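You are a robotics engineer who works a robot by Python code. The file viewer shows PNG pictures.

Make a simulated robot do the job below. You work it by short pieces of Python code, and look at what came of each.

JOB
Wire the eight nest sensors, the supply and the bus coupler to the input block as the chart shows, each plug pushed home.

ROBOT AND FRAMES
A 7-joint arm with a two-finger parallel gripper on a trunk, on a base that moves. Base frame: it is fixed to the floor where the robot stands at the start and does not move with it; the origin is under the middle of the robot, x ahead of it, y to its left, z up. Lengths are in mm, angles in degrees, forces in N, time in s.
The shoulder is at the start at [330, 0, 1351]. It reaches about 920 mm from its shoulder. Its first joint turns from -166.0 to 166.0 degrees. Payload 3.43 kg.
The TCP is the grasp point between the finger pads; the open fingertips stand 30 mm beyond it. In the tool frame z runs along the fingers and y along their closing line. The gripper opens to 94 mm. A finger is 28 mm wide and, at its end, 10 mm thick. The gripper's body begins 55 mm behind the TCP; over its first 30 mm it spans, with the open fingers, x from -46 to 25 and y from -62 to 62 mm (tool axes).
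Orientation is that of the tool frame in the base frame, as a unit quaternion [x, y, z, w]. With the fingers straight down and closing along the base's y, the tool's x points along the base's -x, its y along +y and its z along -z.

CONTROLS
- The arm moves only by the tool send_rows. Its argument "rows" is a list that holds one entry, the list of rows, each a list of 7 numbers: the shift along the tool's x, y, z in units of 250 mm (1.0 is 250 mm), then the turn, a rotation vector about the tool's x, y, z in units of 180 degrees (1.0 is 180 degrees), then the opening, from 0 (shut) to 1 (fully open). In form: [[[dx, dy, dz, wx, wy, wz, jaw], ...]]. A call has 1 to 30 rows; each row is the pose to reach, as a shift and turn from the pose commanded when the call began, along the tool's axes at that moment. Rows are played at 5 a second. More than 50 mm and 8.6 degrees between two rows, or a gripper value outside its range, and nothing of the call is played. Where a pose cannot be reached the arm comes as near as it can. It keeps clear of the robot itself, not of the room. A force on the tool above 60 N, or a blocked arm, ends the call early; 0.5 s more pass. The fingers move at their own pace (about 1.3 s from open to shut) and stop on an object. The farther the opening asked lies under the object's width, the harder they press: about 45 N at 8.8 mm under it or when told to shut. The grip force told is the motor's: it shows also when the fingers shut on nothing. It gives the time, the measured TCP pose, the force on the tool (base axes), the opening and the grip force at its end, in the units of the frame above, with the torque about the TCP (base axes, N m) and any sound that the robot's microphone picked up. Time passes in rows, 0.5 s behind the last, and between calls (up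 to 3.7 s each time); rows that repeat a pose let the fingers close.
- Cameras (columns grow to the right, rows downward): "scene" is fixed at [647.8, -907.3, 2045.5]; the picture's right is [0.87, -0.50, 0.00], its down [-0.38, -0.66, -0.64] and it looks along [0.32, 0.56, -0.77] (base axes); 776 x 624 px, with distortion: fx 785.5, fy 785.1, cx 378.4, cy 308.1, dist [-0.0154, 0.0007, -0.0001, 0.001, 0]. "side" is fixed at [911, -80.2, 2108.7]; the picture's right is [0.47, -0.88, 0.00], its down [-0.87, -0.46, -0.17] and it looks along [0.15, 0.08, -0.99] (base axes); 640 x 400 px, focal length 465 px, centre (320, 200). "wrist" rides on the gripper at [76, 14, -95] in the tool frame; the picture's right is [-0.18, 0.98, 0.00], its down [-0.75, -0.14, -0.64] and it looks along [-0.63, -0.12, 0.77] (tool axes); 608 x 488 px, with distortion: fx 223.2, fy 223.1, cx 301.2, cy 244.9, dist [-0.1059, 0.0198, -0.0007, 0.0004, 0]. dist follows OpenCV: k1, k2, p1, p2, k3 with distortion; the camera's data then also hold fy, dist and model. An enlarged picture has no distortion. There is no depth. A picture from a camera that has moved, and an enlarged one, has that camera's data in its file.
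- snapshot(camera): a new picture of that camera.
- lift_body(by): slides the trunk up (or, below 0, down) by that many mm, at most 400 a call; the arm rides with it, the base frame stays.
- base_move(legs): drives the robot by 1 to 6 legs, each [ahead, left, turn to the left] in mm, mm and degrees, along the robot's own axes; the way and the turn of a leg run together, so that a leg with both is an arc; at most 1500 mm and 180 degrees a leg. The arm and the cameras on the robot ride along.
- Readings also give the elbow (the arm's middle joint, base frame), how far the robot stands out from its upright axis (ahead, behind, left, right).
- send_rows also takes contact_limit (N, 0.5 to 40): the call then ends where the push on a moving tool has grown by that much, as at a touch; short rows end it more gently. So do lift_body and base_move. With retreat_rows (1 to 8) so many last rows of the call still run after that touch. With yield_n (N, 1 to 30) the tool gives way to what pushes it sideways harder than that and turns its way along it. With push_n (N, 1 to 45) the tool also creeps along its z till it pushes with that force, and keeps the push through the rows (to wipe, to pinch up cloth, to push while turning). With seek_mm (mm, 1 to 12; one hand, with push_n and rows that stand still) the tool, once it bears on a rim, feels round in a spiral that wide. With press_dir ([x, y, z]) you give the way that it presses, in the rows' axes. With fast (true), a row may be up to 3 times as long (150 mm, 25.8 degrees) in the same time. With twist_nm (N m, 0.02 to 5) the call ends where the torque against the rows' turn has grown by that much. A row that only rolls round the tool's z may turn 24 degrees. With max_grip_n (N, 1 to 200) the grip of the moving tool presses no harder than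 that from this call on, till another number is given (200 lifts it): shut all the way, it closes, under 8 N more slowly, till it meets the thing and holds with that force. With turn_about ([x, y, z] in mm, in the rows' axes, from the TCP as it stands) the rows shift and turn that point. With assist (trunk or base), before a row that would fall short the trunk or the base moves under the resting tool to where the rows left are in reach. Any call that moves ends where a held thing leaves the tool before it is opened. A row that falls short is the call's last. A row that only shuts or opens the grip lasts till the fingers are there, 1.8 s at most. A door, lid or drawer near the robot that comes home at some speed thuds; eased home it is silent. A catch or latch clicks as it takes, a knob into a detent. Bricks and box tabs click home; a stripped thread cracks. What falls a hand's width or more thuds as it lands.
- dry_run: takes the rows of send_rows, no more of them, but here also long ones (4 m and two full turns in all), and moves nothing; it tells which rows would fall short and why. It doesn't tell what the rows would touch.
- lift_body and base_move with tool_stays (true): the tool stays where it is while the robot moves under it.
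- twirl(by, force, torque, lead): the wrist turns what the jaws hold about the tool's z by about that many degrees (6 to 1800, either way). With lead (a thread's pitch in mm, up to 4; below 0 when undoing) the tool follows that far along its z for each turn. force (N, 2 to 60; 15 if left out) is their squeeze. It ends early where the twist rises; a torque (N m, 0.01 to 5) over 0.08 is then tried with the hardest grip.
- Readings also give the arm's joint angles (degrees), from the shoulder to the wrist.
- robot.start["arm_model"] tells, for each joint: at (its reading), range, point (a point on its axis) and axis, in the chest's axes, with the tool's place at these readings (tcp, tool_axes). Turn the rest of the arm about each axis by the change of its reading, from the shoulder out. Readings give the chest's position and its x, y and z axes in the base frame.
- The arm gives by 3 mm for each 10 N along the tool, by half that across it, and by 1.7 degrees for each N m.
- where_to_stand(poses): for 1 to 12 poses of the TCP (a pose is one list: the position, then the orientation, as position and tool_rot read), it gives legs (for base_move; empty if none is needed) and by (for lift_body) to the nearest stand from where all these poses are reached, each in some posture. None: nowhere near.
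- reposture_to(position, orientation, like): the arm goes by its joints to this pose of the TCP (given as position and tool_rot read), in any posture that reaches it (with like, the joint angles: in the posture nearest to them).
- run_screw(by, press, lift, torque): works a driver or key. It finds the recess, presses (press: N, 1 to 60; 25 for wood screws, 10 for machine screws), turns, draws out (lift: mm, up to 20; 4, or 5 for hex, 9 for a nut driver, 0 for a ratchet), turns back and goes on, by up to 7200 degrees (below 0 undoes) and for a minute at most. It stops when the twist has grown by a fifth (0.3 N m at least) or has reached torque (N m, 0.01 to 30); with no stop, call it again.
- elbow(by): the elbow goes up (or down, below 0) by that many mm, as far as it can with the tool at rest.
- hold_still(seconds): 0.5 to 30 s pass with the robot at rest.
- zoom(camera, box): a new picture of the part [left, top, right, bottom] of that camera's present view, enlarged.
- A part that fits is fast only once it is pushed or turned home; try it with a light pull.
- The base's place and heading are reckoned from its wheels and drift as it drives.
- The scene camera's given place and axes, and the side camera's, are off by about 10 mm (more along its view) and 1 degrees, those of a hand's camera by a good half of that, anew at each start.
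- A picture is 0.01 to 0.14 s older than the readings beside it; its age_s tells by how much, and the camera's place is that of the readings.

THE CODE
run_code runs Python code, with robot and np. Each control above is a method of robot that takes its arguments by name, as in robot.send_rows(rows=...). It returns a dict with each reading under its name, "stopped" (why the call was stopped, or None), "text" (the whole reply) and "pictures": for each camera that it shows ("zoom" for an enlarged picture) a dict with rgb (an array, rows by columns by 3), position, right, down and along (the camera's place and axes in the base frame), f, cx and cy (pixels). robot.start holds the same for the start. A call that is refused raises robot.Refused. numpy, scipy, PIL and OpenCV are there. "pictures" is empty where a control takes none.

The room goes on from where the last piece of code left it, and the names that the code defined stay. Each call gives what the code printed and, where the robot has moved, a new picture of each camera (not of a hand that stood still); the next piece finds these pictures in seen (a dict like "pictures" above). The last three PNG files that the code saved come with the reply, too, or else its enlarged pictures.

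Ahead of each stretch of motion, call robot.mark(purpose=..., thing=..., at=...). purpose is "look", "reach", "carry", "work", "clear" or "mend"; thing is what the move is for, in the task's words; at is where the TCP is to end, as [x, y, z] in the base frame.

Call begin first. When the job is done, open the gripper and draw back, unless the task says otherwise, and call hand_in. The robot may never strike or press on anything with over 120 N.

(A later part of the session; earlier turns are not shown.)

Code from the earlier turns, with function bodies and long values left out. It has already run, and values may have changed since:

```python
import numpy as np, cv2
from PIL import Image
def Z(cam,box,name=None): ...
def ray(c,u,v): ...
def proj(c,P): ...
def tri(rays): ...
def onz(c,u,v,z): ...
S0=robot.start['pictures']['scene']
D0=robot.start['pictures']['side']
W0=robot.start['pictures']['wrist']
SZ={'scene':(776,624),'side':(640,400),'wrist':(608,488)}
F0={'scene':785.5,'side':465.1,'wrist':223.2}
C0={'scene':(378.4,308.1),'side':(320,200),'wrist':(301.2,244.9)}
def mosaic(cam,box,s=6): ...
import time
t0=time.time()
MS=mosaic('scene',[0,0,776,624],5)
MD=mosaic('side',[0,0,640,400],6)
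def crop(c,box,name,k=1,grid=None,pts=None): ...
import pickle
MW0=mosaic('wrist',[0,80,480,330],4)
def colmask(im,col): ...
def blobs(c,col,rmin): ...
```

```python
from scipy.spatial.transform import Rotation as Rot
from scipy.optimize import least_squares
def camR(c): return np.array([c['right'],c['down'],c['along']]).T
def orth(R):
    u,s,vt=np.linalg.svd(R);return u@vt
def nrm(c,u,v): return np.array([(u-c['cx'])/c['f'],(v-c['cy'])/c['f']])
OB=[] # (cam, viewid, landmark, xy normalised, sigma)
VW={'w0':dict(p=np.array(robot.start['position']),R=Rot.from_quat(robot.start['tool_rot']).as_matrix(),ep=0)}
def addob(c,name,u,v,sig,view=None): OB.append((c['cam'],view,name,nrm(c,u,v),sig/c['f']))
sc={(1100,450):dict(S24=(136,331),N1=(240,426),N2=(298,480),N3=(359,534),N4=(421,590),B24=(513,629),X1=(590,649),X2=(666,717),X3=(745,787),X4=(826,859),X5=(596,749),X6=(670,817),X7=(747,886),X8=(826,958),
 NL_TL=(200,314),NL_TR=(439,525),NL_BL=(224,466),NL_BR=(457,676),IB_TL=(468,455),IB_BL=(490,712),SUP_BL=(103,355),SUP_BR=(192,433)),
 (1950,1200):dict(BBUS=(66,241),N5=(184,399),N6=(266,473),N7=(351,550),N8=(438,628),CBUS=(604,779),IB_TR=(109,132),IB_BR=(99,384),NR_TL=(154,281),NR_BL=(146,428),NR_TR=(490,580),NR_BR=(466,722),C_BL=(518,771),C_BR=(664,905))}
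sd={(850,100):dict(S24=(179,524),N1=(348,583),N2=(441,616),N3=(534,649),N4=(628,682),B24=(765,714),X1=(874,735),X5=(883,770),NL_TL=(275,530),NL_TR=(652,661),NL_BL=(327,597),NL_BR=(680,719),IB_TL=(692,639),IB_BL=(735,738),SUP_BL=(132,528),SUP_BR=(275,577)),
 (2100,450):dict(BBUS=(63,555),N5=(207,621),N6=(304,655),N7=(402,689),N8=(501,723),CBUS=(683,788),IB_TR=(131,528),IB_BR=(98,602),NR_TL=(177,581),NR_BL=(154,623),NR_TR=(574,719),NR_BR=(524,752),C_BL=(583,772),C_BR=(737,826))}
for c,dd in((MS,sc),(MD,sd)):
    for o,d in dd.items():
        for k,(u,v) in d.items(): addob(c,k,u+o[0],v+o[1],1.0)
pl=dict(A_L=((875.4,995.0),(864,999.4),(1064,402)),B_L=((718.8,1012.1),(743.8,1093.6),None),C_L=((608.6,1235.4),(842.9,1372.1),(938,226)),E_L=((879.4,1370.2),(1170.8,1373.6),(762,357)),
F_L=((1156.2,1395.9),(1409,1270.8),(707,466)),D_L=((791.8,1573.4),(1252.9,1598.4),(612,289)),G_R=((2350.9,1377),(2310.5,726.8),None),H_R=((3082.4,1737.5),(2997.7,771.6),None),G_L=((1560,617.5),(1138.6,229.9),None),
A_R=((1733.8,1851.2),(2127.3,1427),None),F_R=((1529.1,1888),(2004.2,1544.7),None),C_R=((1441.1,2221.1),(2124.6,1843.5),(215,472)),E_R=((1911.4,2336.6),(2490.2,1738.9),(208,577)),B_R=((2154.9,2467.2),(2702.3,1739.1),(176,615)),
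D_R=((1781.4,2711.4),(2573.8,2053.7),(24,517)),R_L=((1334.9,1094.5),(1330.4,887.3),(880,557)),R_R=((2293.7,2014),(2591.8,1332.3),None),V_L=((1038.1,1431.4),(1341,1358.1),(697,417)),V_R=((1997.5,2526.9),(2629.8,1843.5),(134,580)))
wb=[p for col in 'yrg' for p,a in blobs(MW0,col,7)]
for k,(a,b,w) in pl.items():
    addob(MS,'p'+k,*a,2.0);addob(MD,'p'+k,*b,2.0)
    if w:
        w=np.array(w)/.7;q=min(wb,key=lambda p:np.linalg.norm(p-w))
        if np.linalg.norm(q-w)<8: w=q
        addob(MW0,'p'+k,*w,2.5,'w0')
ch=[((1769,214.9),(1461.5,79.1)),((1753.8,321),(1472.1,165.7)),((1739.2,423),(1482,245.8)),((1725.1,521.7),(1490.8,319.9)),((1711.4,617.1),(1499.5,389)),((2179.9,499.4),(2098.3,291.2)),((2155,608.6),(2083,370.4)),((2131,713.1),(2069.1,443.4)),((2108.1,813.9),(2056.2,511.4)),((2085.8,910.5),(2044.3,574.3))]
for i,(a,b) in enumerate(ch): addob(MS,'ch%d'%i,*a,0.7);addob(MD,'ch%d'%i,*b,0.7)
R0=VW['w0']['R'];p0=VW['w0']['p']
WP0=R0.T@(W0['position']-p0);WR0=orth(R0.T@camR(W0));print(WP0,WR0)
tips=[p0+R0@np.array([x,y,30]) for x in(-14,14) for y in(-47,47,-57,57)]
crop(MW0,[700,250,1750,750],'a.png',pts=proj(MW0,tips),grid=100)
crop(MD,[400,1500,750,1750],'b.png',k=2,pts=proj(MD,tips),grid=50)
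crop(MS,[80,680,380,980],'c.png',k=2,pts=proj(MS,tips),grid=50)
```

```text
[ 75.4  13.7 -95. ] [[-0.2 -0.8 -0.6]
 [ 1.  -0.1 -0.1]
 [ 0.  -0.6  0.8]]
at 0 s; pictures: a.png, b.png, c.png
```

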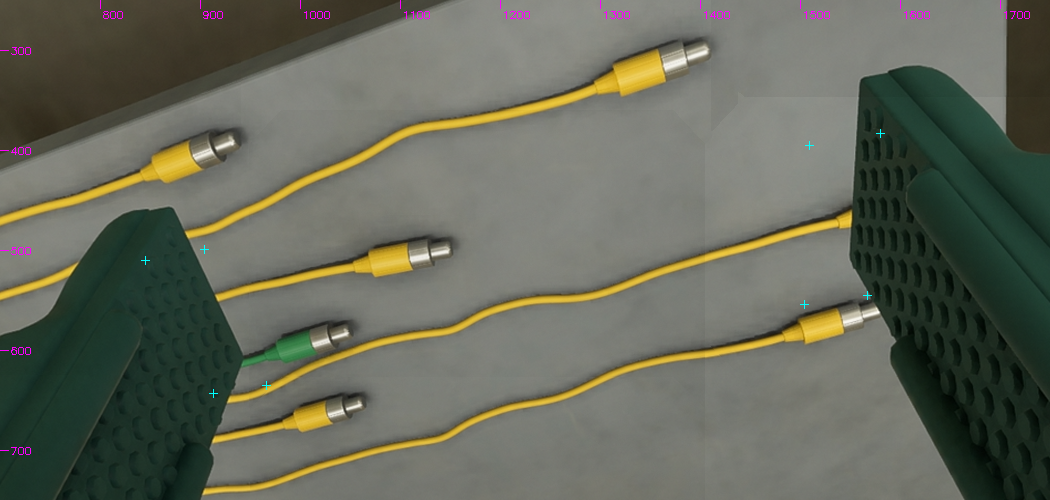

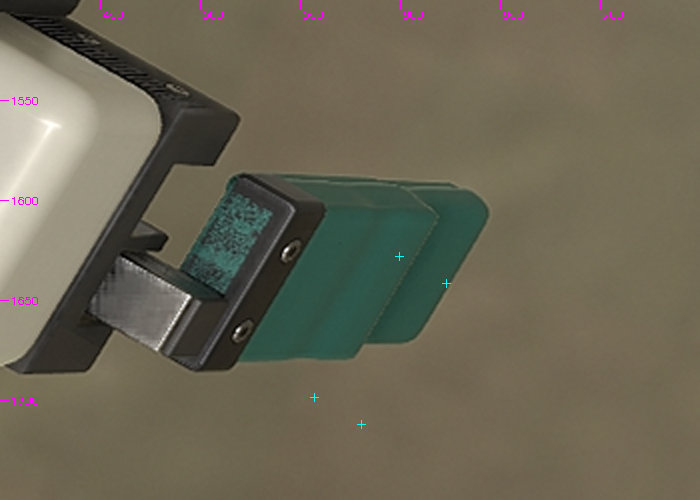

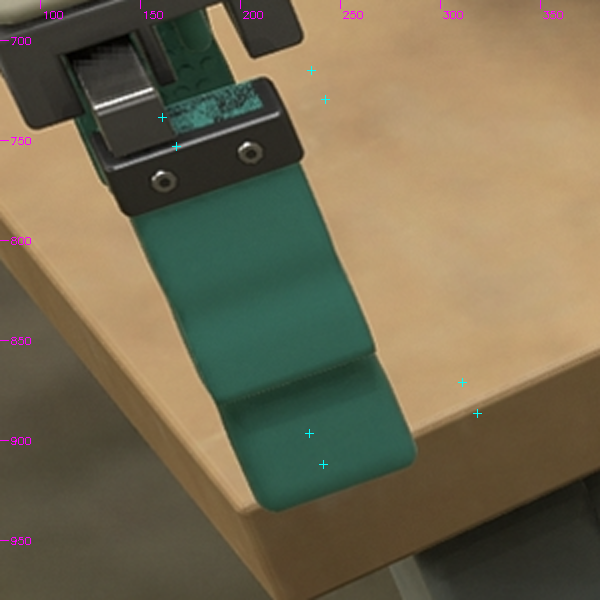

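```python
from scipy.sparse import lil_matrix
NOM={'scene':(np.array(S0['position']),orth(camR(S0))),'side':(np.array(D0['position']),orth(camR(D0))),'wrist':(np.array([75.6,13.8,-95.]),WR0)}
CAL={k:np.zeros(6) for k in NOM}
EP={0:np.zeros(3)}; EPREF=0; EPPIV={0:np.zeros(2)}; EPSIG={}
LM={}; TOOLPT={}  # landmarks fixed on tool: name->(view, tool xyz, sigma)
def epT(e,EP_=None):
    x=(EP_ or EP)[e];R=Rot.from_euler('z',x[2],degrees=True).as_matrix();pv=np.r_[EPPIV[e],0]
    return R,pv-R@pv+np.r_[x[:2],0]
def campose(cam,view=None,CAL_=None,EP_=None):
    x=(CAL_ or CAL)[cam];p,R=NOM[cam];p=p+x[:3];R=R@Rot.from_rotvec(np.radians(x[3:])).as_matrix()
    if cam=='wrist':
        v=VW[view] if isinstance(view,str) else view;Re,te=epT(v['ep'],EP_)
        return Re@(v['p']+v['R']@p)+te,Re@v['R']@R
    return p,R
def cal(c,view=None):
    p,R=campose(c['cam'],view if view is not None else c.get('view'));d=dict(c);d.update(position=p,right=R[:,0],down=R[:,1],along=R[:,2]);return d
ROWS=[['N1','N2','N3','N4'],['N5','N6','N7','N8'],['X1','X2','X3','X4'],['X5','X6','X7','X8']]
FACES=[['N1','N2','N3','N4'],['N5','N6','N7','N8'],['X1','X2','X3','X4','X5','X6','X7','X8','B24','BBUS']]
LEVEL=ROWS+[['NL_TL','NL_TR','NR_TL','NR_TR'],['NL_BL','NL_BR','NR_BL','NR_BR','IB_BL','IB_BR','C_BL','C_BR','SUP_BL','SUP_BR'],['IB_TL','IB_TR']]+[['ch%d'%i,'ch%d'%(i+5)] for i in range(5)]
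def BA(verbose=True):
    names=sorted({o[2] for o in OB})
    for n in names:
        if n not in LM:
            rs=[]
            for cam,vw,nn,xy,s in OB:
                if nn==n:
                    p,R=campose(cam,vw);d=R@np.r_[xy,1];rs.append((p,d/np.linalg.norm(d)))
            LM[n]=tri(rs)[0] if len(rs)>1 else rs[0][0]+rs[0][1]*(850-rs[0][0][2])/rs[0][1][2]
    ix={n:i for i,n in enumerate(names)};eps=[e for e in EP if e!=EPREF]
    x0=np.r_[CAL['scene'],CAL['side'],CAL['wrist'],np.ravel([EP[e] for e in eps]),np.ravel([LM[n] for n in names])]
    keys=sorted({(o[0],o[1]) for o in OB},key=str);ki=np.array([keys.index((o[0],o[1])) for o in OB])
    li=np.array([ix[o[2]] for o in OB]);xy=np.array([o[3] for o in OB]);sg=np.array([o[4] for o in OB])
    def unpack(x):
        C={'scene':x[:6],'side':x[6:12],'wrist':x[12:18]};E={EPREF:np.zeros(3)}
        for i,e in enumerate(eps):E[e]=x[18+3*i:21+3*i]
        return C,E,x[18+3*len(eps):].reshape(-1,3)
    def res(x,split=False):
        C,E,L=unpack(x);ps=[campose(c,v,C,E) for c,v in keys]
        P=np.array([p for p,R in ps])[ki];R=np.array([R for p,R in ps])[ki]
        Q=np.einsum('nji,nj->ni',R,L[li]-P);r0=(Q[:,:2]/Q[:,2:]-xy)/sg[:,None]
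        r=[C['scene']/[10,10,10,1,1,1],C['side']/[10,10,10,1,1,1],C['wrist']/[5,5,5,.6,.6,.6]]
        for e in eps:r.append(E[e]/EPSIG.get(e,[15,15,1.5]))
        g=lambda ns:L[[ix[n] for n in ns if n in ix]]
        z=g([n for n in names if n[0]=='p'])[:,2];r.append((z-z.mean())/0.6)
        for ns in LEVEL:
            z=g(ns)[:,2];r.append((z-z.mean())/0.25)
        for ns in ROWS:
            p=g(ns);r.append((p[0]-2*p[1]+p[2])/0.1);r.append((p[1]-2*p[2]+p[3])/0.1)
        for ns in FACES:
            p=g(ns)[:,:2];d=p[3]-p[0];n=np.array([-d[1],d[0]])/np.linalg.norm(d);q=p@n;r.append((q-q.mean())/0.1)
        for n,(vw,t,s) in TOOLPT.items():
            v=VW[vw];Re,te=epT(v['ep'],E);r.append((L[ix[n]]-(Re@(v['p']+v['R']@t)+te))/s)
        r+=EXTRA(C,E,L,ix)
        if split:return r0,r
        return np.r_[r0.ravel(),np.concatenate(r)]
    s=least_squares(res,x0,loss='soft_l1',f_scale=2,x_scale='jac',max_nfev=40)
    C,E,L=unpack(s.x);CAL.update({k:v.copy() for k,v in C.items()});EP.update({k:v.copy() for k,v in E.items()})
    for n in names:LM[n]=L[ix[n]].copy()
    r0,r=res(s.x,True);cov=np.linalg.pinv(s.jac.T@s.jac);sdv=np.sqrt(np.diag(cov))
    if verbose:
        with np.printoptions(precision=2):
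            for i,k in enumerate(('scene','side','wrist')):print(k,CAL[k],'+-',sdv[6*i:6*i+6])
            for i,e in enumerate(eps):print('ep',e,EP[e],'+-',sdv[18+3*i:21+3*i])
            print('rms',np.sqrt((r0**2).mean()),'worst',[(OB[i][:3],r0[i]) for i in np.argsort(-np.abs(r0).max(1))[:5]])
    return {n:sdv[18+3*len(eps)+3*ix[n]:][:3] for n in names}
def EXTRA(C,E,L,ix): return []
addob(MS,'ft1',288,912,4);addob(MD,'ft1',648,1598,4);addob(MS,'ft2',212,937,4);addob(MD,'ft2',604,1672,4)
addob(MS,'fs1',205,756,1);addob(MD,'fs1',545,1625,1);addob(MS,'fs2',161.5,770,1);addob(MD,'fs2',520,1665,1)
TOOLPT={'ft1':('w0',np.array([-14,-55,28]),np.array([2,3,4])),'ft2':('w0',np.array([14,-55,28]),np.array([2,3,4]))}
SD=BA()
for n in ['ft1','ft2','fs1','fs2']:print(n,R0.T@(LM[n]-p0))
for n in sorted(LM):
    if n[0] in 'NXBSCp' : print(n,LM[n],SD[n])
```

```text
scene [ 3.61  2.01 -1.03 -0.    0.19  0.3 ] +- [7.08 7.24 5.61 0.11 0.22 0.28]
side [-5.24 -0.27  7.26 -0.25 -0.16 -0.45] +- [3.88 3.9  5.82 0.19 0.11 0.33]
wrist [-9.83 -3.42 11.97 -0.16  0.22 -0.05] +- [3.09 2.95 4.7  0.34 0.26 0.27]
rms 5.933137193088649 worst [(('side', None, 'X1'), array([-66.26, -44.36])), (('scene', None, 'X4'), array([-31.01,   9.46])), (('scene', None, 'X3'), array([-26.6 ,   7.53])), (('scene', None, 'X2'), array([-21.86,   6.13])), (('scene', None, 'X1'), array([-17.74,   5.07]))]
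ft1 [-13.4 -54.5  36.1]
ft2 [ 15.1 -55.1  35.2]
fs1 [ -5.7 -58.7 -39.4]
fs2 [  9.4 -58.6 -39.3]
B24 [1179.9  234.9  861.2] [4.7 5.1 7. ]
BBUS [1216.2  -36.3  869.7] [4.2 4.3 5.3]
CBUS [1262.4 -338.   841.5] [5.6 5.4 5.5]
C_BL [1256.8 -300.4  802.5] [5.4 5.2 5.6]
C_BR [1268.5 -375.8  802.6] [5.8 5.6 5.6]
N1 [1143.7  443.6  840. ] [3.4 4.1 5.4]
N2 [1150.9  396.2  840. ] [3.4 4.  5.4]
N3 [1158.1  348.8  840. ] [3.4 4.  5.4]
N4 [1165.2  301.4  840. ] [3.4 3.9 5.4]
N5 [1228.3 -108.1  838.9] [4.5 4.5 5.4]
N6 [1235.8 -155.4  838.9] [4.7 4.7 5.4]
N7 [1243.4 -202.8  838.9] [4.9 4.8 5.4]
N8 [1250.9 -250.2  838.8] [5.1 5.  5.4]
NL_BL [1138.8  464.2  802.5] [3.4 4.2 5.6]
NL_BR [1168.3  280.7  802.5] [3.5 4.  5.6]
NL_TL [1138.5  464.4  893.4] [3.3 4.1 5.2]
NL_TR [1167.2  280.9  893.4] [3.4 3.9 5.2]
NR_BL [1224.1  -88.3  802.5] [4.5 4.5 5.6]
NR_BR [1252.6 -271.9  802.5] [5.3 5.1 5.6]
NR_TL [1223.9  -87.9  893.3] [4.4 4.4 5.2]
NR_TR [1252.4 -271.6  893.3] [5.2 5.1 5.2]
S24 [1128.4  528.3  843.4] [3.4 4.4 5.6]
SUP_BL [1122.8  567.6  802.6] [3.5 4.5 5.6]
SUP_BR [1135.4  492.4  802.6] [3.4 4.3 5.6]
X1 [1198.8  221.7  850.3] [11.4 23.9 23.9]
X2 [1205.2  168.3  850.3] [10.2 23.4 23.9]
X3 [1211.6  115.   850.4] [ 9.1 23.2 23.9]
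X4 [1217.9   61.6  850.4] [ 8.2 23.2 23.9]
X5 [1175.7  167.4  850.3] [7.4 5.7 8.7]
X6 [1183.3  116.4  850.3] [6.4 6.2 8.7]
X7 [1191.3   65.4  850.3] [5.9 6.8 8.7]
X8 [1199.7   14.4  850.2] [6.  7.6 8.7]
pA_L [935.  518.  804.3] [2.7 3.7 5.5]
pA_R [1043.8 -113.2  804.5] [3.9 3.9 5.5]
pB_L [868.  543.6 804.3] [2.6 3.7 5.5]
pB_R [1043.4 -413.4  804.6] [5.2 5.1 5.5]
pC_L [776.8 431.4 803.8] [2.1 3.1 5.5]
pC_R [ 874.3 -202.1  804.4] [3.8 3.8 5.5]
pD_L [778.6 205.1 804.3] [2.1 2.7 5.5]
pD_R [ 889.7 -424.3  804.2] [4.9 4.8 5.5]
pE_L [850.4 293.3 804.3] [2.2 2.9 5.5]
pE_R [ 996.7 -327.8  804.5] [4.7 4.6 5.5]
pF_L [946.6 219.4 804.4] [2.6 3.1 5.5]
pF_R [967.8 -88.5 804.5] [3.6 3.6 5.5]
pG_L [1340.1  608.2  804.6] [4.8 5.8 5.5]
pG_R [1389.8  -30.8  804.7] [5.3 5.3 5.5]
pH_R [1529.4 -335.5  804.7] [7.  6.6 5.5]
pR_L [1090.9  348.4  804.4] [3.1 3.8 5.5]
pR_R [1188.3 -284.6  804.6] [5.1 5.  5.5]
pV_L [895.4 226.5 804.3] [2.4 3.  5.5]
pV_R [ 985.2 -404.8  804.4] [5.  4.9 5.5]
at 0 s; pictures: none, as the robot has not moved
```

```python
def onplane(c,u,v,p,n):
    o,d=ray(c,u,v);return o+d*((p-o)@n)/(d@n)
d=LM['IB_TR']-LM['IB_TL'];n=np.array([-d[1],d[0],0]);n/=np.linalg.norm(n)
for k in ['X%d'%i for i in range(1,9)]:
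    u,v=sc[(1100,450)][k];LM[k]=onplane(cal(MS),u+1100,v+450,LM['B24'],n)
for nm,uv,t in (('wt1',(873,458),(13,-47,30)),('wt2',(942,606),(-13,-47,30)),('wt3',(1561,328),(13,47,30)),('wt4',(1550,508),(-13,47,30))):
    addob(MW0,nm,*uv,2,'w0');TOOLPT[nm]=('w0',np.array(t),np.array([1.5,0.7,1.5]));LM[nm]=p0+R0@np.array(t)
SD=BA();SD=BA()
for n in ['ft1','ft2','fs1','fs2','wt1','wt2','wt3','wt4']:print(n,R0.T@(LM[n]-p0))
SOCK=['S24','N1','N2','N3','N4','B24']+['X%d'%i for i in range(1,9)]+['BBUS','N5','N6','N7','N8','CBUS']
for n in SOCK+['IB_TL','IB_BL','ch0','ch4','ch9']: print(n,LM[n],SD[n])
for ns in ROWS+[['B24','BBUS'],['SUP_BL','SUP_BR'],['C_BL','C_BR'],['S24','CBUS']]:
    d=LM[ns[0]]-LM[ns[-1]];print(ns,np.degrees(np.arctan2(-d[0],d[1])),np.linalg.norm(d))
```

```text
scene [ 6.14 11.01  1.06 -0.26  0.13  0.81] +- [6.81 7.47 5.25 0.09 0.2  0.27]
side [-2.25 -7.66  5.45 -0.38 -0.54 -0.12] +- [3.66 3.98 5.49 0.16 0.1  0.32]
wrist [-12.87  -2.83  10.11  -0.18  -0.28   0.13] +- [1.1  0.67 1.18 0.27 0.23 0.26]
rms 0.40677914151233313 worst [(('scene', None, 'NL_BR'), array([-1.55,  0.53])), (('wrist', 'w0', 'pC_L'), array([-1.41,  0.01])), (('side', None, 'NL_BR'), array([ 1.01, -1.31])), (('scene', None, 'NL_TR'), array([0.04, 1.04])), (('scene', None, 'SUP_BR'), array([-0.32,  1.01]))]
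scene [ 6.14 11.01  1.06 -0.26  0.13  0.81] +- [6.81 7.47 5.25 0.09 0.2  0.27]
side [-2.25 -7.66  5.45 -0.38 -0.54 -0.12] +- [3.66 3.98 5.49 0.16 0.1  0.32]
wrist [-12.87  -2.83  10.11  -0.18  -0.28   0.13] +- [1.1  0.67 1.18 0.27 0.23 0.26]
rms 0.4067791764934444 worst [(('scene', None, 'NL_BR'), array([-1.55,  0.53])), (('wrist', 'w0', 'pC_L'), array([-1.41,  0.01])), (('side', None, 'NL_BR'), array([ 1.01, -1.31])), (('scene', None, 'NL_TR'), array([0.04, 1.04])), (('scene', None, 'SUP_BR'), array([-0.32,  1.01]))]
ft1 [-14.4 -56.   29.2]
ft2 [ 13.9 -56.7  28.1]
fs1 [ -8.  -64.  -50.3]
fs2 [  7.  -63.9 -50.4]
wt1 [ 13.2 -47.1  29.9]
wt2 [-13.1 -47.1  29.6]
wt3 [13.8 47.2 30. ]
wt4 [-12.9  47.2  29.8]
S24 [1126.8  524.8  848.3] [3.2 2.9 3.4]
N1 [1139.7  439.   847.3] [3.2 2.8 3.2]
N2 [1146.6  391.7  847.3] [3.1 2.7 3.2]
N3 [1153.6  344.5  847.3] [3.2 2.8 3.2]
N4 [1160.5  297.3  847.3] [3.2 2.9 3.2]
B24 [1170.9  225.1  877.5] [3.3 3.  3.2]
X1 [1179.2  169.5  907.3] [3.4 3.2 3. ]
X2 [1186.8  118.5  907.3] [3.5 3.3 3. ]
X3 [1194.4   67.5  907.3] [3.6 3.5 3. ]
X4 [1202.    16.5  907.3] [3.8 3.7 3. ]
X5 [1179.1  169.9  848.1] [3.4 3.1 3.2]
X6 [1186.7  118.8  848.1] [3.5 3.3 3.2]
X7 [1194.3   67.7  848.1] [3.6 3.5 3.2]
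X8 [1202.    16.6  848.1] [3.8 3.7 3.2]
BBUS [1210.2  -38.5  876.8] [4.  3.9 3.2]
N5 [1220.8 -110.2  846.7] [4.3 4.2 3.2]
N6 [1227.9 -157.3  846.6] [4.5 4.4 3.2]
N7 [1235.  -204.3  846.6] [4.6 4.6 3.2]
N8 [1242.2 -251.3  846.6] [4.8 4.9 3.2]
CBUS [1254.2 -337.7  847.7] [5.2 5.3 3.3]
IB_TL [1167.6  248.2  959.8] [3.2 2.9 2.8]
IB_BL [1167.5  249.3  808.9] [3.3 3.  3.4]
ch0 [1317.9  329.2 1188.1] [4.  3.6 2.4]
ch4 [1280.6  324.1 1012.3] [3.8 3.4 2.7]
ch9 [1316.    83.9 1012.3] [4.2 4.  2.7]
['N1', 'N2', 'N3', 'N4'] 8.347250188591083 143.18573487668942
['N5', 'N6', 'N7', 'N8'] 8.610879332659882 142.66015941617079
['X1', 'X2', 'X3', 'X4'] 8.477103989840248 154.6735602300619
['X5', 'X6', 'X7', 'X8'] 8.471946478781875 155.0034377587602
['B24', 'BBUS'] 8.479076056154355 266.4830288271
['SUP_BL', 'SUP_BR'] 9.134813337885918 75.93996623523863
['C_BL', 'C_BR'] 8.446267331596129 75.6252670180395
['S24', 'CBUS'] 8.403069146475284 871.850381205669
at 0 s; pictures: none, as the robot has not moved
```

```python
TH=8.45
def setbench(th):
    global TH,RB
    TH=th;RB=Rot.from_euler('z',TH,degrees=True).as_matrix()
setbench(8.45)
toB=lambda p:np.asarray(p)@RB
toW=lambda p:np.asarray(p,float)@RB.T
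for n in SOCK+[k for k in sorted(LM) if k[0]=='p']+['IB_TL','IB_TR','NL_TL','NL_TR','NR_TL','NR_TR','SUP_BL','SUP_BR','C_BL','C_BR','ch0','ch4','ch9']: print(n,toB(LM[n]),end='; ')
ZP=np.mean([LM[k][2] for k in LM if k[0]=='p']);print('\nZP',ZP)
def topview(c,z,nr=(740,1580),sr=(-720,560),res=1.0):
    c=cal(c)
    ns=np.arange(nr[1],nr[0],-res);ss=np.arange(sr[1],sr[0],-res)
    N,S=np.meshgrid(ns,ss,indexing='ij');P=toW(np.c_[N.ravel(),S.ravel(),np.full(N.size,z)])
    uv=proj(c,P).astype(np.float32).reshape(N.shape+(2,))
    src=c['rgb']
    sc_=c['f']/np.linalg.norm(P.mean(0)-c['position'])*res
    if sc_>1.5: src=cv2.GaussianBlur(src,(0,0),sc_*0.35)
    im=cv2.remap(src,uv[...,0],uv[...,1],cv2.INTER_LINEAR)
    return im,ns,ss
def showtop(c,z,name,nr=(740,1580),sr=(-720,560),res=1.0,g=100,pts=None):
    im,ns,ss=topview(c,z,nr,sr,res);im=im.copy()
    for n in range(int(np.ceil(nr[0]/g))*g,int(nr[1]),g):
        y=int((nr[1]-n)/res);cv2.line(im,(0,y),(10,y),(255,0,255),1);cv2.putText(im,str(n),(12,y+4),0,0.4,(255,0,255),1)
    for s in range(int(np.ceil(sr[0]/g))*g,int(sr[1]),g):
        x=int((sr[1]-s)/res);cv2.line(im,(x,im.shape[0]-10),(x,im.shape[0]),(255,0,255),1);cv2.putText(im,str(s),(x+2,im.shape[0]-12),0,0.4,(255,0,255),1)
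    if pts is not None:
        for p in pts: cv2.drawMarker(im,(int(round((sr[1]-p[1])/res)),int(round((nr[1]-p[0])/res))),(0,255,255),cv2.MARKER_CROSS,7,1)
    if name:Image.fromarray(im).save(name)
    return im
showtop(MD,ZP-5,'a.png');showtop(MS,ZP-5,'b.png')
p=toB(LM['pC_R']);showtop(MD,ZP,'c.png',nr=(p[0]-25,p[0]+25),sr=(p[1]-50,p[1]+50),res=0.125,g=10)
```

```text
S24 [1191.7  353.6  848.3]; N1 [1191.9  266.7  847.3]; N2 [1191.8  219.   847.3]; N3 [1191.7  171.3  847.3]; N4 [1191.6  123.5  847.3]; B24 [1191.2   50.6  877.5]; X1 [1191.3   -5.7  907.3]; X2 [1191.3  -57.2  907.3]; X3 [1191.3 -108.8  907.3]; X4 [1191.3 -160.3  907.3]; X5 [1191.3   -5.2  848.1]; X6 [1191.3  -56.9  848.1]; X7 [1191.3 -108.5  848.1]; X8 [1191.3 -160.2  848.1]; BBUS [1191.4 -215.9  876.8]; N5 [1191.3 -288.4  846.7]; N6 [1191.5 -336.   846.6]; N7 [1191.6 -383.5  846.6]; N8 [1191.7 -431.1  846.6]; CBUS [1191.  -518.3  847.7]; pA_L [999.1 370.9 812.7]; pA_R [1010.4 -264.9  812.9]; pB_L [937.5 407.2 812.7]; pB_R [ 964.5 -559.   812.9]; pC_L [831.1 310.3 812.5]; pC_R [ 831.  -325.9  812.9]; pD_L [798.8  88.3 812.8]; pD_R [ 812.4 -546.2  812.7]; pE_L [882.4 163.8 812.8]; pE_R [ 931.8 -467.9  812.9]; pF_L [965.5  76.4 812.7]; pF_R [ 939.7 -229.1  812.9]; pG_L [1409.9  397.6  812.7]; pG_R [1361.1 -237.2  812.9]; pH_R [1451.  -556.6  812.8]; pR_L [1126.2  180.6  812.6]; pR_R [1125.7 -454.9  812.9]; pV_L [916.4  91.2 812.7]; pV_R [ 908.9 -541.7  812.8]; IB_TL [1191.4   73.9  959.8]; IB_TR [1191.3 -239.3  959.8]; NL_TL [1191.6  287.7  899.7]; NL_TR [1191.8  102.9  899.7]; NR_TL [1191.3 -267.7  899.6]; NR_TR [1191.3 -451.9  899.6]; SUP_BL [1191.6  392.5  808.9]; SUP_BR [1192.5  316.6  808.9]; C_BL [1191.  -480.5  808.9]; C_BR [1191.  -556.1  808.9]; ch0 [1352.   131.9 1188.1]; ch4 [1314.3  132.4 1012.3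]; ch9 [1314.1 -110.4 1012.3]; 
ZP 812.7818927012407
at 0 s; pictures: a.png, b.png, c.png
```

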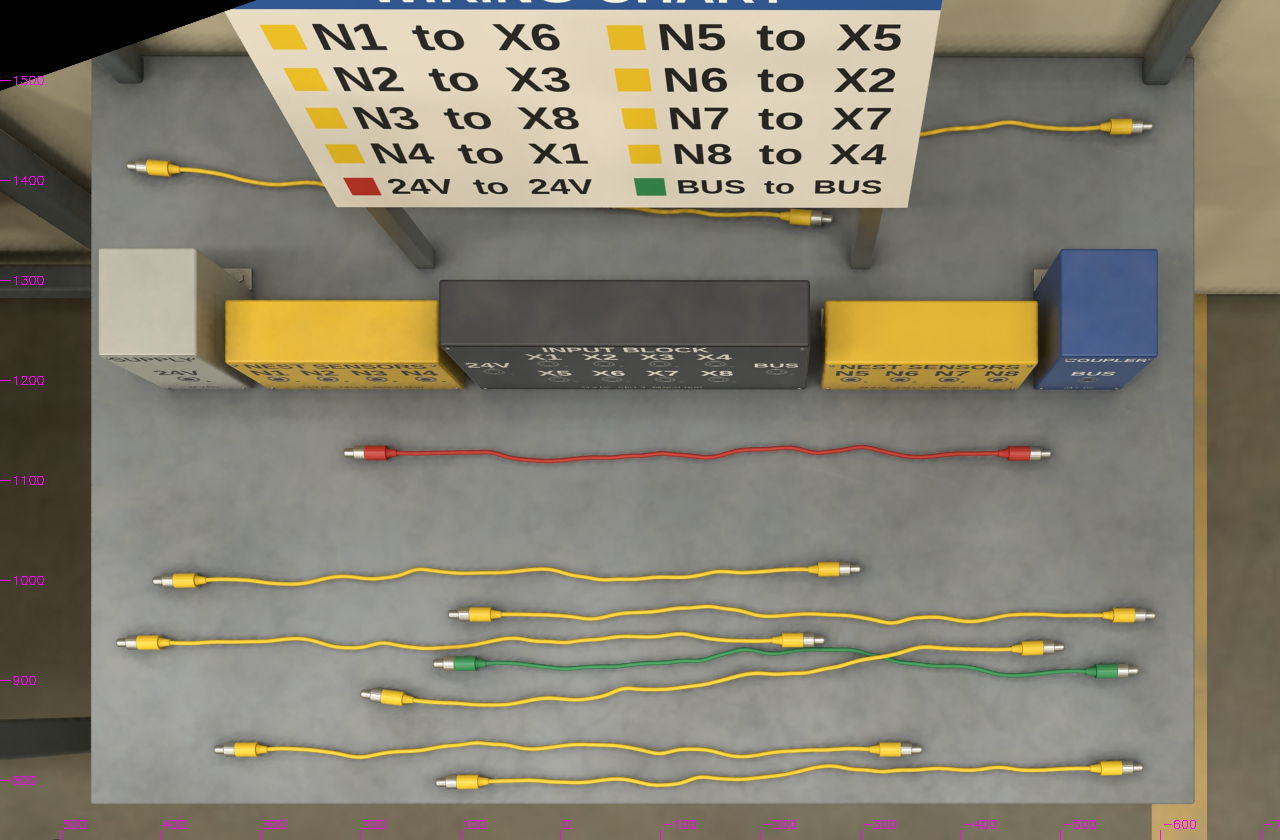

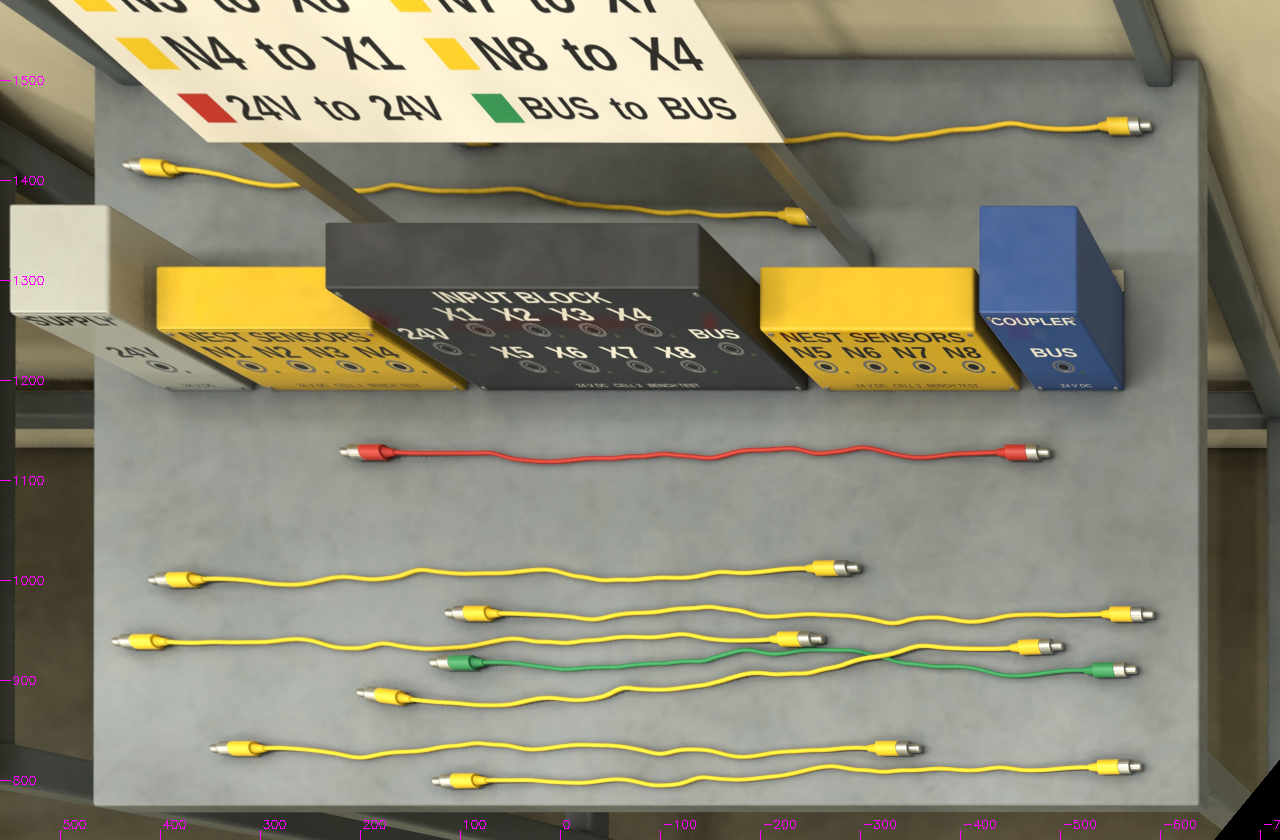

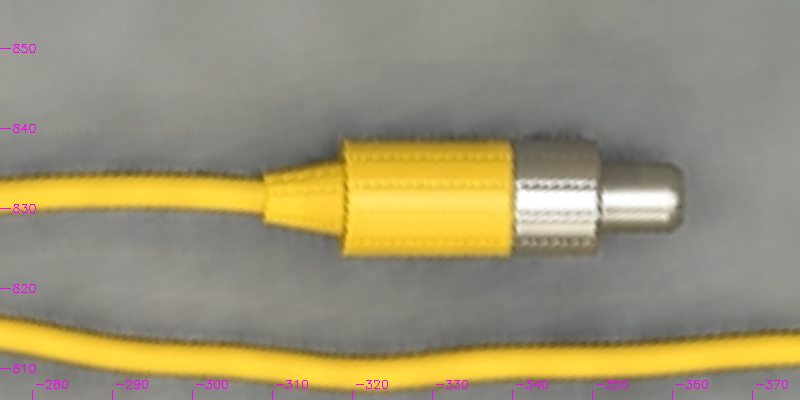

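```python
CS,CD=cal(MS),cal(MD)
def T2(a,b):
    p,e=tri([ray(CS,*a),ray(CD,*b)]);return p,e
for nm,a,b in [('supTFL',(1163,592),(882,522)),('supTBR',(1443,600),(1143,392)),('NLtopFL',(1294,746),(1112,617)),('NLtopBL',(1400,696),(1160,506)),('IBtopBL',(1672,829),(1580,608)),('IBtopBR',(2188,1258),(2290,852)),('coupTBR',(2870,1779),(3004,1031)),('coupTFR',(2680,1926),(2938,1241)),('chartBL',(1659,643),(1436,408)),('chartBR',(2464,1283),(2530,782))]:
    p,e=T2(a,b);print(nm,toB(p),np.round(e,1))
for nm,a,b in [('box1',(261,621),(466,1457)),('box2',(212,637),(437,1508)),('box3',(218,497),(343,1405)),('rail1',(232,699),(520,1558)),('rail2',(93,744),(410,1686))]:
    p,e=T2(a,b);print(nm,R0.T@(p-p0),np.round(e,1))
THETA=20
def Rtool(yaw,th=None):
    # yaw: plug tip direction in bench frame (0 = into the sockets), th: lean
    th=THETA if th is None else th
    return Rot.from_euler('z',TH+yaw,degrees=True).as_matrix()@Rot.from_euler('y',180-th,degrees=True).as_matrix()
def pose(nsz,yaw,th=None): return list(toW(nsz))+list(Rot.from_matrix(Rtool(yaw,th)).as_quat())
print(Rtool(0))
front=[pose([1164,354,875],0),pose([1164,-518,875],0),pose([937,395,840],90),pose([965,-547,840],-90),pose([799,76,840],90),pose([812,-534,840],-90),pose([831,-314,840],-90),pose([1126,-443,840],-90)]
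for nm,ps in (('front',front),('G',[pose([1410,386,840],90)]),('H',[pose([1451,-545,840],-90)]),('all',front+[pose([1410,386,840],90),pose([1451,-545,840],-90)])):
    try:
        r=robot.where_to_stand(poses=[[float(x) for x in p] for p in ps]);print(nm,r['text'])
    except Exception as e: print(nm,e)
crop(MD,[700,2200,1400,2400],'a.png');crop(MS,[0,1400,1900,3120],'b.png',k=0.4);crop(MS,[1700,1500,3880,3120],'c.png',k=0.35)
```

```text
supTFL [1193.5  397.   931. ] [0.5 0.5]
supTBR [1290.6  310.5  930. ] [0.4 0.4]
NLtopFL [1193.3  293.2  905.9] [0.5 0.5]
NLtopBL [1250.7  292.8  905.5] [0.1 0.1]
IBtopBL [1249.8   78.2  966.3] [0.5 0.5]
IBtopBR [1250.4 -245.2  965.5] [0. 0.]
coupTBR [1289.4 -561.8  930.7] [0.1 0.1]
coupTFR [1192.7 -561.9  929.6] [0.9 0.9]
chartBL [1308.6  164.6  982.7] [0.1 0.1]
chartBR [1309.2 -330.6  981.1] [1.1 1.1]
box1 [-44.6 -16.3 -61.6] [0.2 0.2]
box2 [-26.7 -17.8 -62.9] [0.7 0.7]
box3 [-47.4   9.7 -96.7] [1.1 1.1]
rail1 [-24.1 -48.  -57.3] [0.1 0.1]
rail2 [ 26.4 -37.7 -52.2] [3.3 3.3]
[[-0.9 -0.1  0.3]
 [-0.1  1.   0.1]
 [-0.3  0.  -0.9]]
front legs: [[525.0, 75.0, 0.0]]
by: 0.0
G legs: [[600.0, 225.0, 0.0]]
by: -100.0
H legs: [[675.0, -75.0, 0.0]]
by: -100.0
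all legs: [[675.0, 75.0, 0.0]]
by: -200.0
at 0 s; pictures: scene, wrist, side, a.png, b.png, c.png
```

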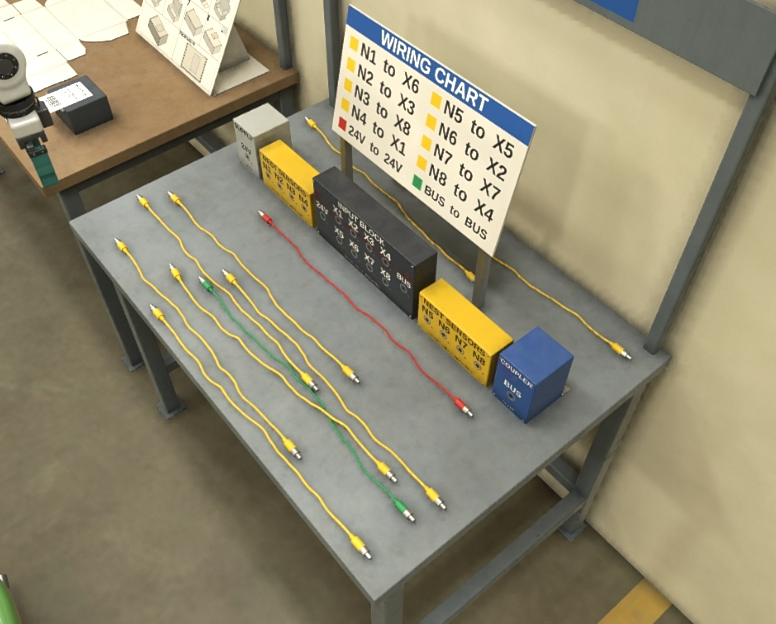

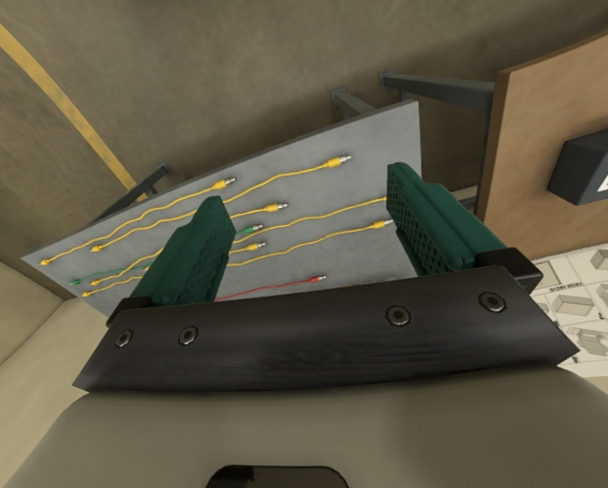

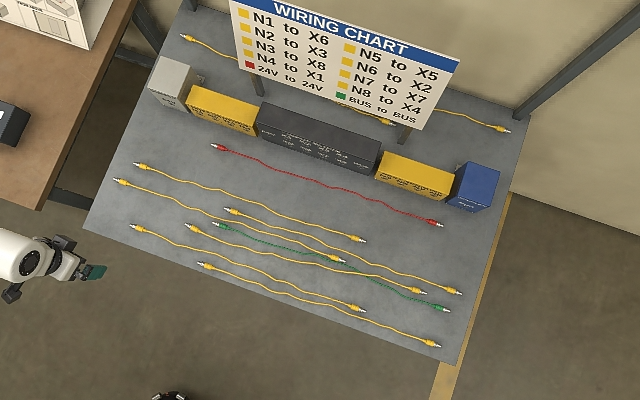

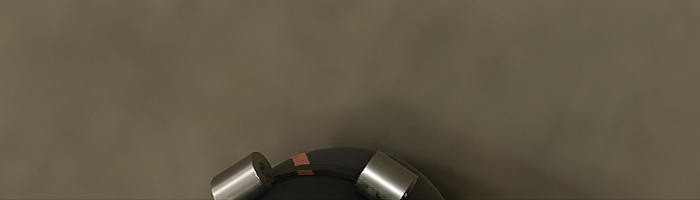

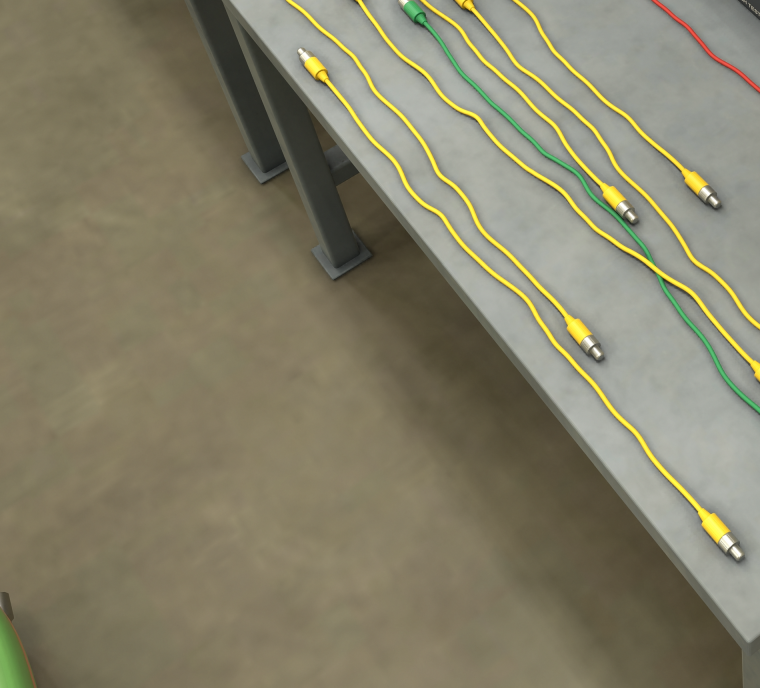

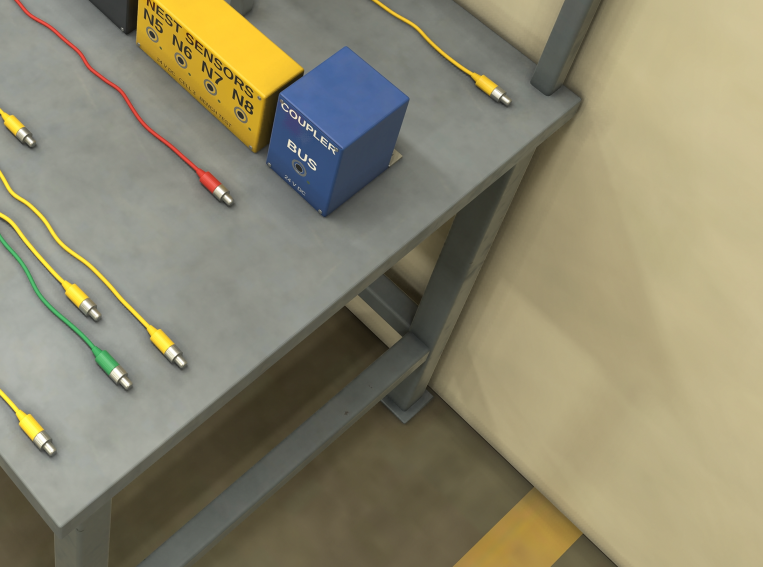

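```python
AM=robot.start['arm_model'];Q0=np.array(AM['at']);AX=np.array(AM['axis']);AX/=np.linalg.norm(AX,axis=1)[:,None];PT=np.array(AM['point']);RNG=np.array(AM['range'])
TCP0=np.array(AM['tcp']);TR0=orth(np.array(AM['tool_axes']).T)
def rod(a,t):
    K=np.array([[0,-a[2],a[1]],[a[2],0,-a[0]],[-a[1],a[0],0]]);return np.eye(3)+np.sin(t)*K+(1-np.cos(t))*K@K
def fk(q):
    R=np.eye(3);t=np.zeros(3);pts=[];ax=[]
    for i in range(7):
        pts.append(R@PT[i]+t);ax.append(R@AX[i])
        Ri=rod(AX[i],np.radians(q[i]-Q0[i]));t=t+R@(PT[i]-Ri@PT[i]);R=R@Ri
    return R@TCP0+t,R@TR0,np.array(pts),np.array(ax)
def ik(p,R,q,qref=None,it=60,w=0.05):
    q=np.array(q,float)
    for k in range(it):
        pp,RR,pts,ax=fk(q)
        e=np.r_[(p-pp)/300,Rot.from_matrix(R@RR.T).as_rotvec()]
        J=np.r_[np.cross(ax,pp-pts).T/300,ax.T]
        Ji=J.T@np.linalg.inv(J@J.T+1e-4*np.eye(6));dq=Ji@e
        if qref is not None and k<it-10: dq+=(np.eye(7)-Ji@J)@np.radians(qref-q)*w
        dq*=min(1,0.3/np.abs(dq).max());q=np.clip(q+np.degrees(dq),RNG[:,0],RNG[:,1])
        if qref is None and np.linalg.norm(e)<1e-4:break
    pp,RR,pts,ax=fk(q)
    return q,np.linalg.norm(p-pp)+300*Rot.from_matrix(R@RR.T).magnitude(),pts
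def RtB(yaw,th=20): return Rot.from_euler('z',yaw,degrees=True).as_matrix()@Rot.from_euler('y',180-th,degrees=True).as_matrix()
tests=[('RL',[1126,170,840],90),('S24',[1160,354,875],0),('RR',[1126,-300,840],-90),('B24',[1160,51,905],0),('BL',[937,395,840],90),('N1',[1160,267,875],0),('AR',[1010,-255,840],-90),('X6',[1160,-57,875],0),('FR',[965,-547,840],-90),('N7',[1160,-383,875],0),('FL',[965,66,840],90),('CBUS',[1160,-518,875],0),('CL',[831,300,840],90),('X1',[1160,-6,935],0),('CR',[831,-314,840],-90),('X4',[1160,-160,935],0),('DR',[812,-534,840],-90),('N6',[1160,-336,875],0),('DL',[799,76,840],90)]
for sh in ([730,-82,1351],[680,-82,1300]):
    print(sh);q=Q0.copy()
    for nm,p,yw in tests:
        q,e,pts=ik(np.array(p)-sh,RtB(yw),q,Q0);print(' ',nm,np.round(q),round(e,1),'elbow',np.round(pts[3]+sh))
r=robot.dry_run(rows=[[[0,0,0.4,0,0,0.2,0.3]]]);print(r)
```

```text
[730, -82, 1351]
  RL [-83.  40.  85.  89. -20. -93. -92.] 0.0 elbow [ 797.  152. 1069.]
  S24 [-84.  58.  84.  53. -71. -58.  33.] 0.0 elbow [ 797.  228. 1155.]
  RR [-37.  48.  98.  85. -61. -64.  39.] 0.0 elbow [ 968.   53. 1098.]
  B24 [-85.  49.  97. 104. -43. -75. -20.] 0.0 elbow [ 790.  193. 1107.]
  BL [-116.   46.   87.   83.  -29.  -76.  -59.] 0.0 elbow [ 645.  175. 1095.]
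  N1 [-89.  55.  90.  73. -62. -60.  16.] 0.0 elbow [ 770.  223. 1140.]
  AR [-59.  46. 116. 107. -51. -67.  31.] 0.0 elbow [ 889.  120. 1082.]
  X6 [-76.  42.  98. 106. -31. -79. -31.] 0.0 elbow [ 825.  146. 1072.]
  FR [  7.  47.  89.  79. -48. -63.   2.] 0.0 elbow [ 994. -153. 1098.]
  N7 [-12.  46.  82.  85. -27. -85. -69.] 0.0 elbow [1004.  -62. 1099.]
  FL [-118.   39.  123.  121.  -13. -101. -103.] 0.0 elbow [ 656.  127. 1051.]
  CBUS [-109.  -35.  135.   73.   33.  -81.  -28.] 0.0 elbow [ 833. -294. 1062.]
  CL [-144.   50.  110.  107.  -28.  -77.  -64.] 0.0 elbow [ 528.  106. 1100.]
  X1 [-79.  49.  94. 110. -40. -82. -29.] 0.0 elbow [ 817.  183. 1105.]
  CR [-60.  39. 138. 125. -27. -73.   4.] 0.0 elbow [ 858.   89. 1046.]
  X4 [-57.  43.  90. 112. -30. -92. -46.] 0.0 elbow [ 899.  109. 1079.]
  DR [  9.  35.  92.  96. -30. -74. -14.] 0.0 elbow [ 933. -153. 1047.]
  N6 [-22.  43.  84.  92. -25. -87. -64.] 0.0 elbow [ 981.  -20. 1082.]
  DL [-154.   56.  146.  135.   -8.  -86.  -94.] 0.0 elbow [ 479.   64. 1118.]
[680, -82, 1300]
  RL [-72.  48.  80.  85. -27. -96. -95.] 0.0 elbow [ 801.  174. 1058.]
  S24 [-77.  62.  80.  50. -73. -62.  31.] 0.0 elbow [ 790.  233. 1135.]
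  RR [-33.  54.  93.  82. -68. -67.  41.] 0.0 elbow [ 952.   47. 1080.]
  B24 [-75.  55.  89.  99. -48. -78. -22.] 0.0 elbow [ 795.  204. 1091.]
  BL [-108.   50.   83.   84.  -32.  -83.  -64.] 0.0 elbow [ 628.  204. 1067.]
  N1 [-81.  60.  85.  69. -65. -64.  13.] 0.0 elbow [ 765.  232. 1118.]
  AR [-53.  50. 106. 106. -58. -71.  32.] 0.0 elbow [ 877.  118. 1055.]
  X6 [-65.  49.  89. 102. -39. -81. -34.] 0.0 elbow [ 834.  155. 1058.]
  FR [  6.  54.  88.  79. -55. -65.   5.] 0.0 elbow [ 974. -149. 1081.]
  N7 [-10.  55.  80.  81. -36. -85. -67.] 0.0 elbow [ 990.  -66. 1094.]
  FL [-106.   36.  107.  122.  -15. -111. -100.] 0.0 elbow [659. 126. 992.]
  CBUS [ 16.  64.  78.  53. -43. -76. -71.] 0.0 elbow [ 993. -209. 1143.]
  CL [-134.   52.  103.  110.  -31.  -86.  -70.] 0.0 elbow [ 509.  149. 1063.]
  X1 [-69.  56.  86. 105. -47. -84. -31.] 0.0 elbow [ 826.  193. 1096.]
  CR [-55.  41. 124. 128. -36. -79.   7.] 0.0 elbow [ 837.   88. 1008.]
  X4 [-48.  53.  83. 106. -40. -92. -49.] 0.0 elbow [ 908.  114. 1080.]
  DR [  7.  44.  91.  99. -39. -76. -14.] 0.0 elbow [ 928. -152. 1031.]
  N6 [-18.  52.  81.  87. -34. -87. -64.] 0.0 elbow [ 974.  -24. 1079.]
  DL [-142.   52.  135.  140.  -14. -100.  -98.] 0.0 elbow [ 480.  108. 1050.]
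{'stopped': None, 'text': 'every row is in reach', 'every row is in reach': '', 'pictures': {}}
at 0 s; pictures: scene, wrist, side
```

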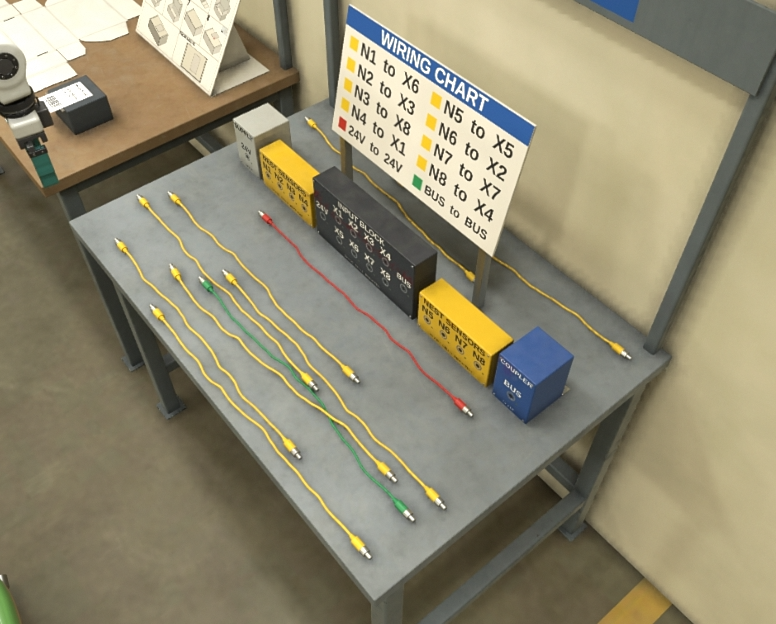

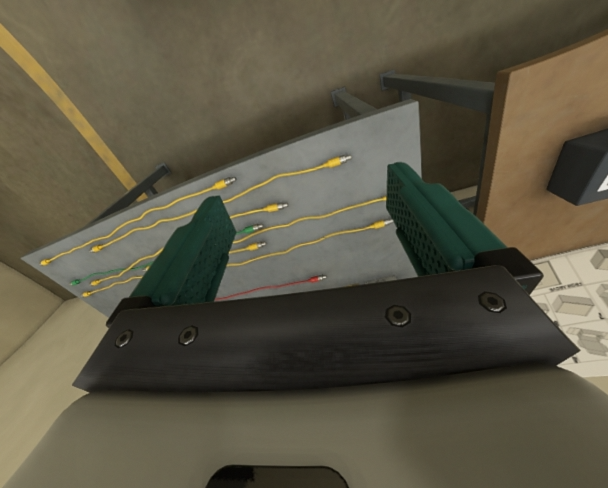

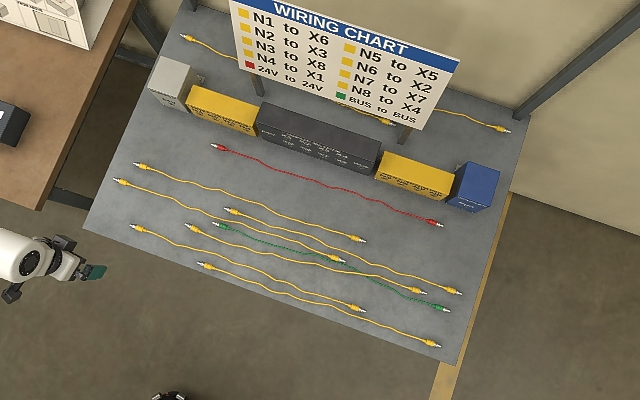

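```python
ST={}
def upd(r):
    ST['r']=r;ST['p']=np.array(r['position'],float);ST['R']=Rot.from_quat(r['tool_rot']).as_matrix();return r
def brief(r):
    print('t',r.get('time_s'),'stopped',r.get('stopped'),'F',r.get('force'),'w',r.get('width'),'ff',r.get('finger_force'),'q',r.get('joint angles'),'elb',r.get('elbow'),{k:v for k,v in r.items() if k not in('stopped','text','time_s','position','tool_rot','force','ft_torque','width','finger_force','joint angles','elbow','trunk travel left (down, up)','robot x, y, heading','stands out','chest position','chest axes','pictures')})
tgt=toW([380,-82,0])[:2]-np.array([-0.4,-1.9]);dth=np.radians(TH+0.1)
V=np.array([[np.sin(dth),-(1-np.cos(dth))],[1-np.cos(dth),np.sin(dth)]])/dth
leg=np.linalg.solve(V,tgt);print(tgt,leg)
robot.mark(purpose='reach',thing='plug of the red 24V lead',at=[float(x) for x in toW([1068,307,1133])])
r=upd(robot.base_move(legs=[[float(leg[0]),float(leg[1]),float(np.degrees(dth))]]));print(r['text'])
```

```text
[388.3 -23.4] [385.9 -52.3]
time_s: 3.8
position: [1018.1, 460.9, 1133.0]
tool_rot: [-0.074, 0.997, 0.0, 0.0]
force: [0.1, 0.5, 0.6]
ft_torque: [0.01, -0.03, -0.03]
width: 94.1
finger_force: 0.1
joint angles: [-91.0, 81.0, 80.9, 84.1, -80.0, -98.0, 8.3]
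elbow: [698.9, 394.1, 1296.8]
trunk travel left (down, up): [-546.0, 64.0]
robot x, y, heading: [396.6, -23.6, 8.4]
stands out: [734.0, 450.0, 494.0, 297.0]
chest position: [722.1, 24.0, 1351.2]
chest axes: [[0.989, 0.1482, -0.0003], [-0.1482, 0.989, -0.0002], [0.0003, 0.0003, 1.0]]
at 4 s; pictures: scene, wrist, side
```

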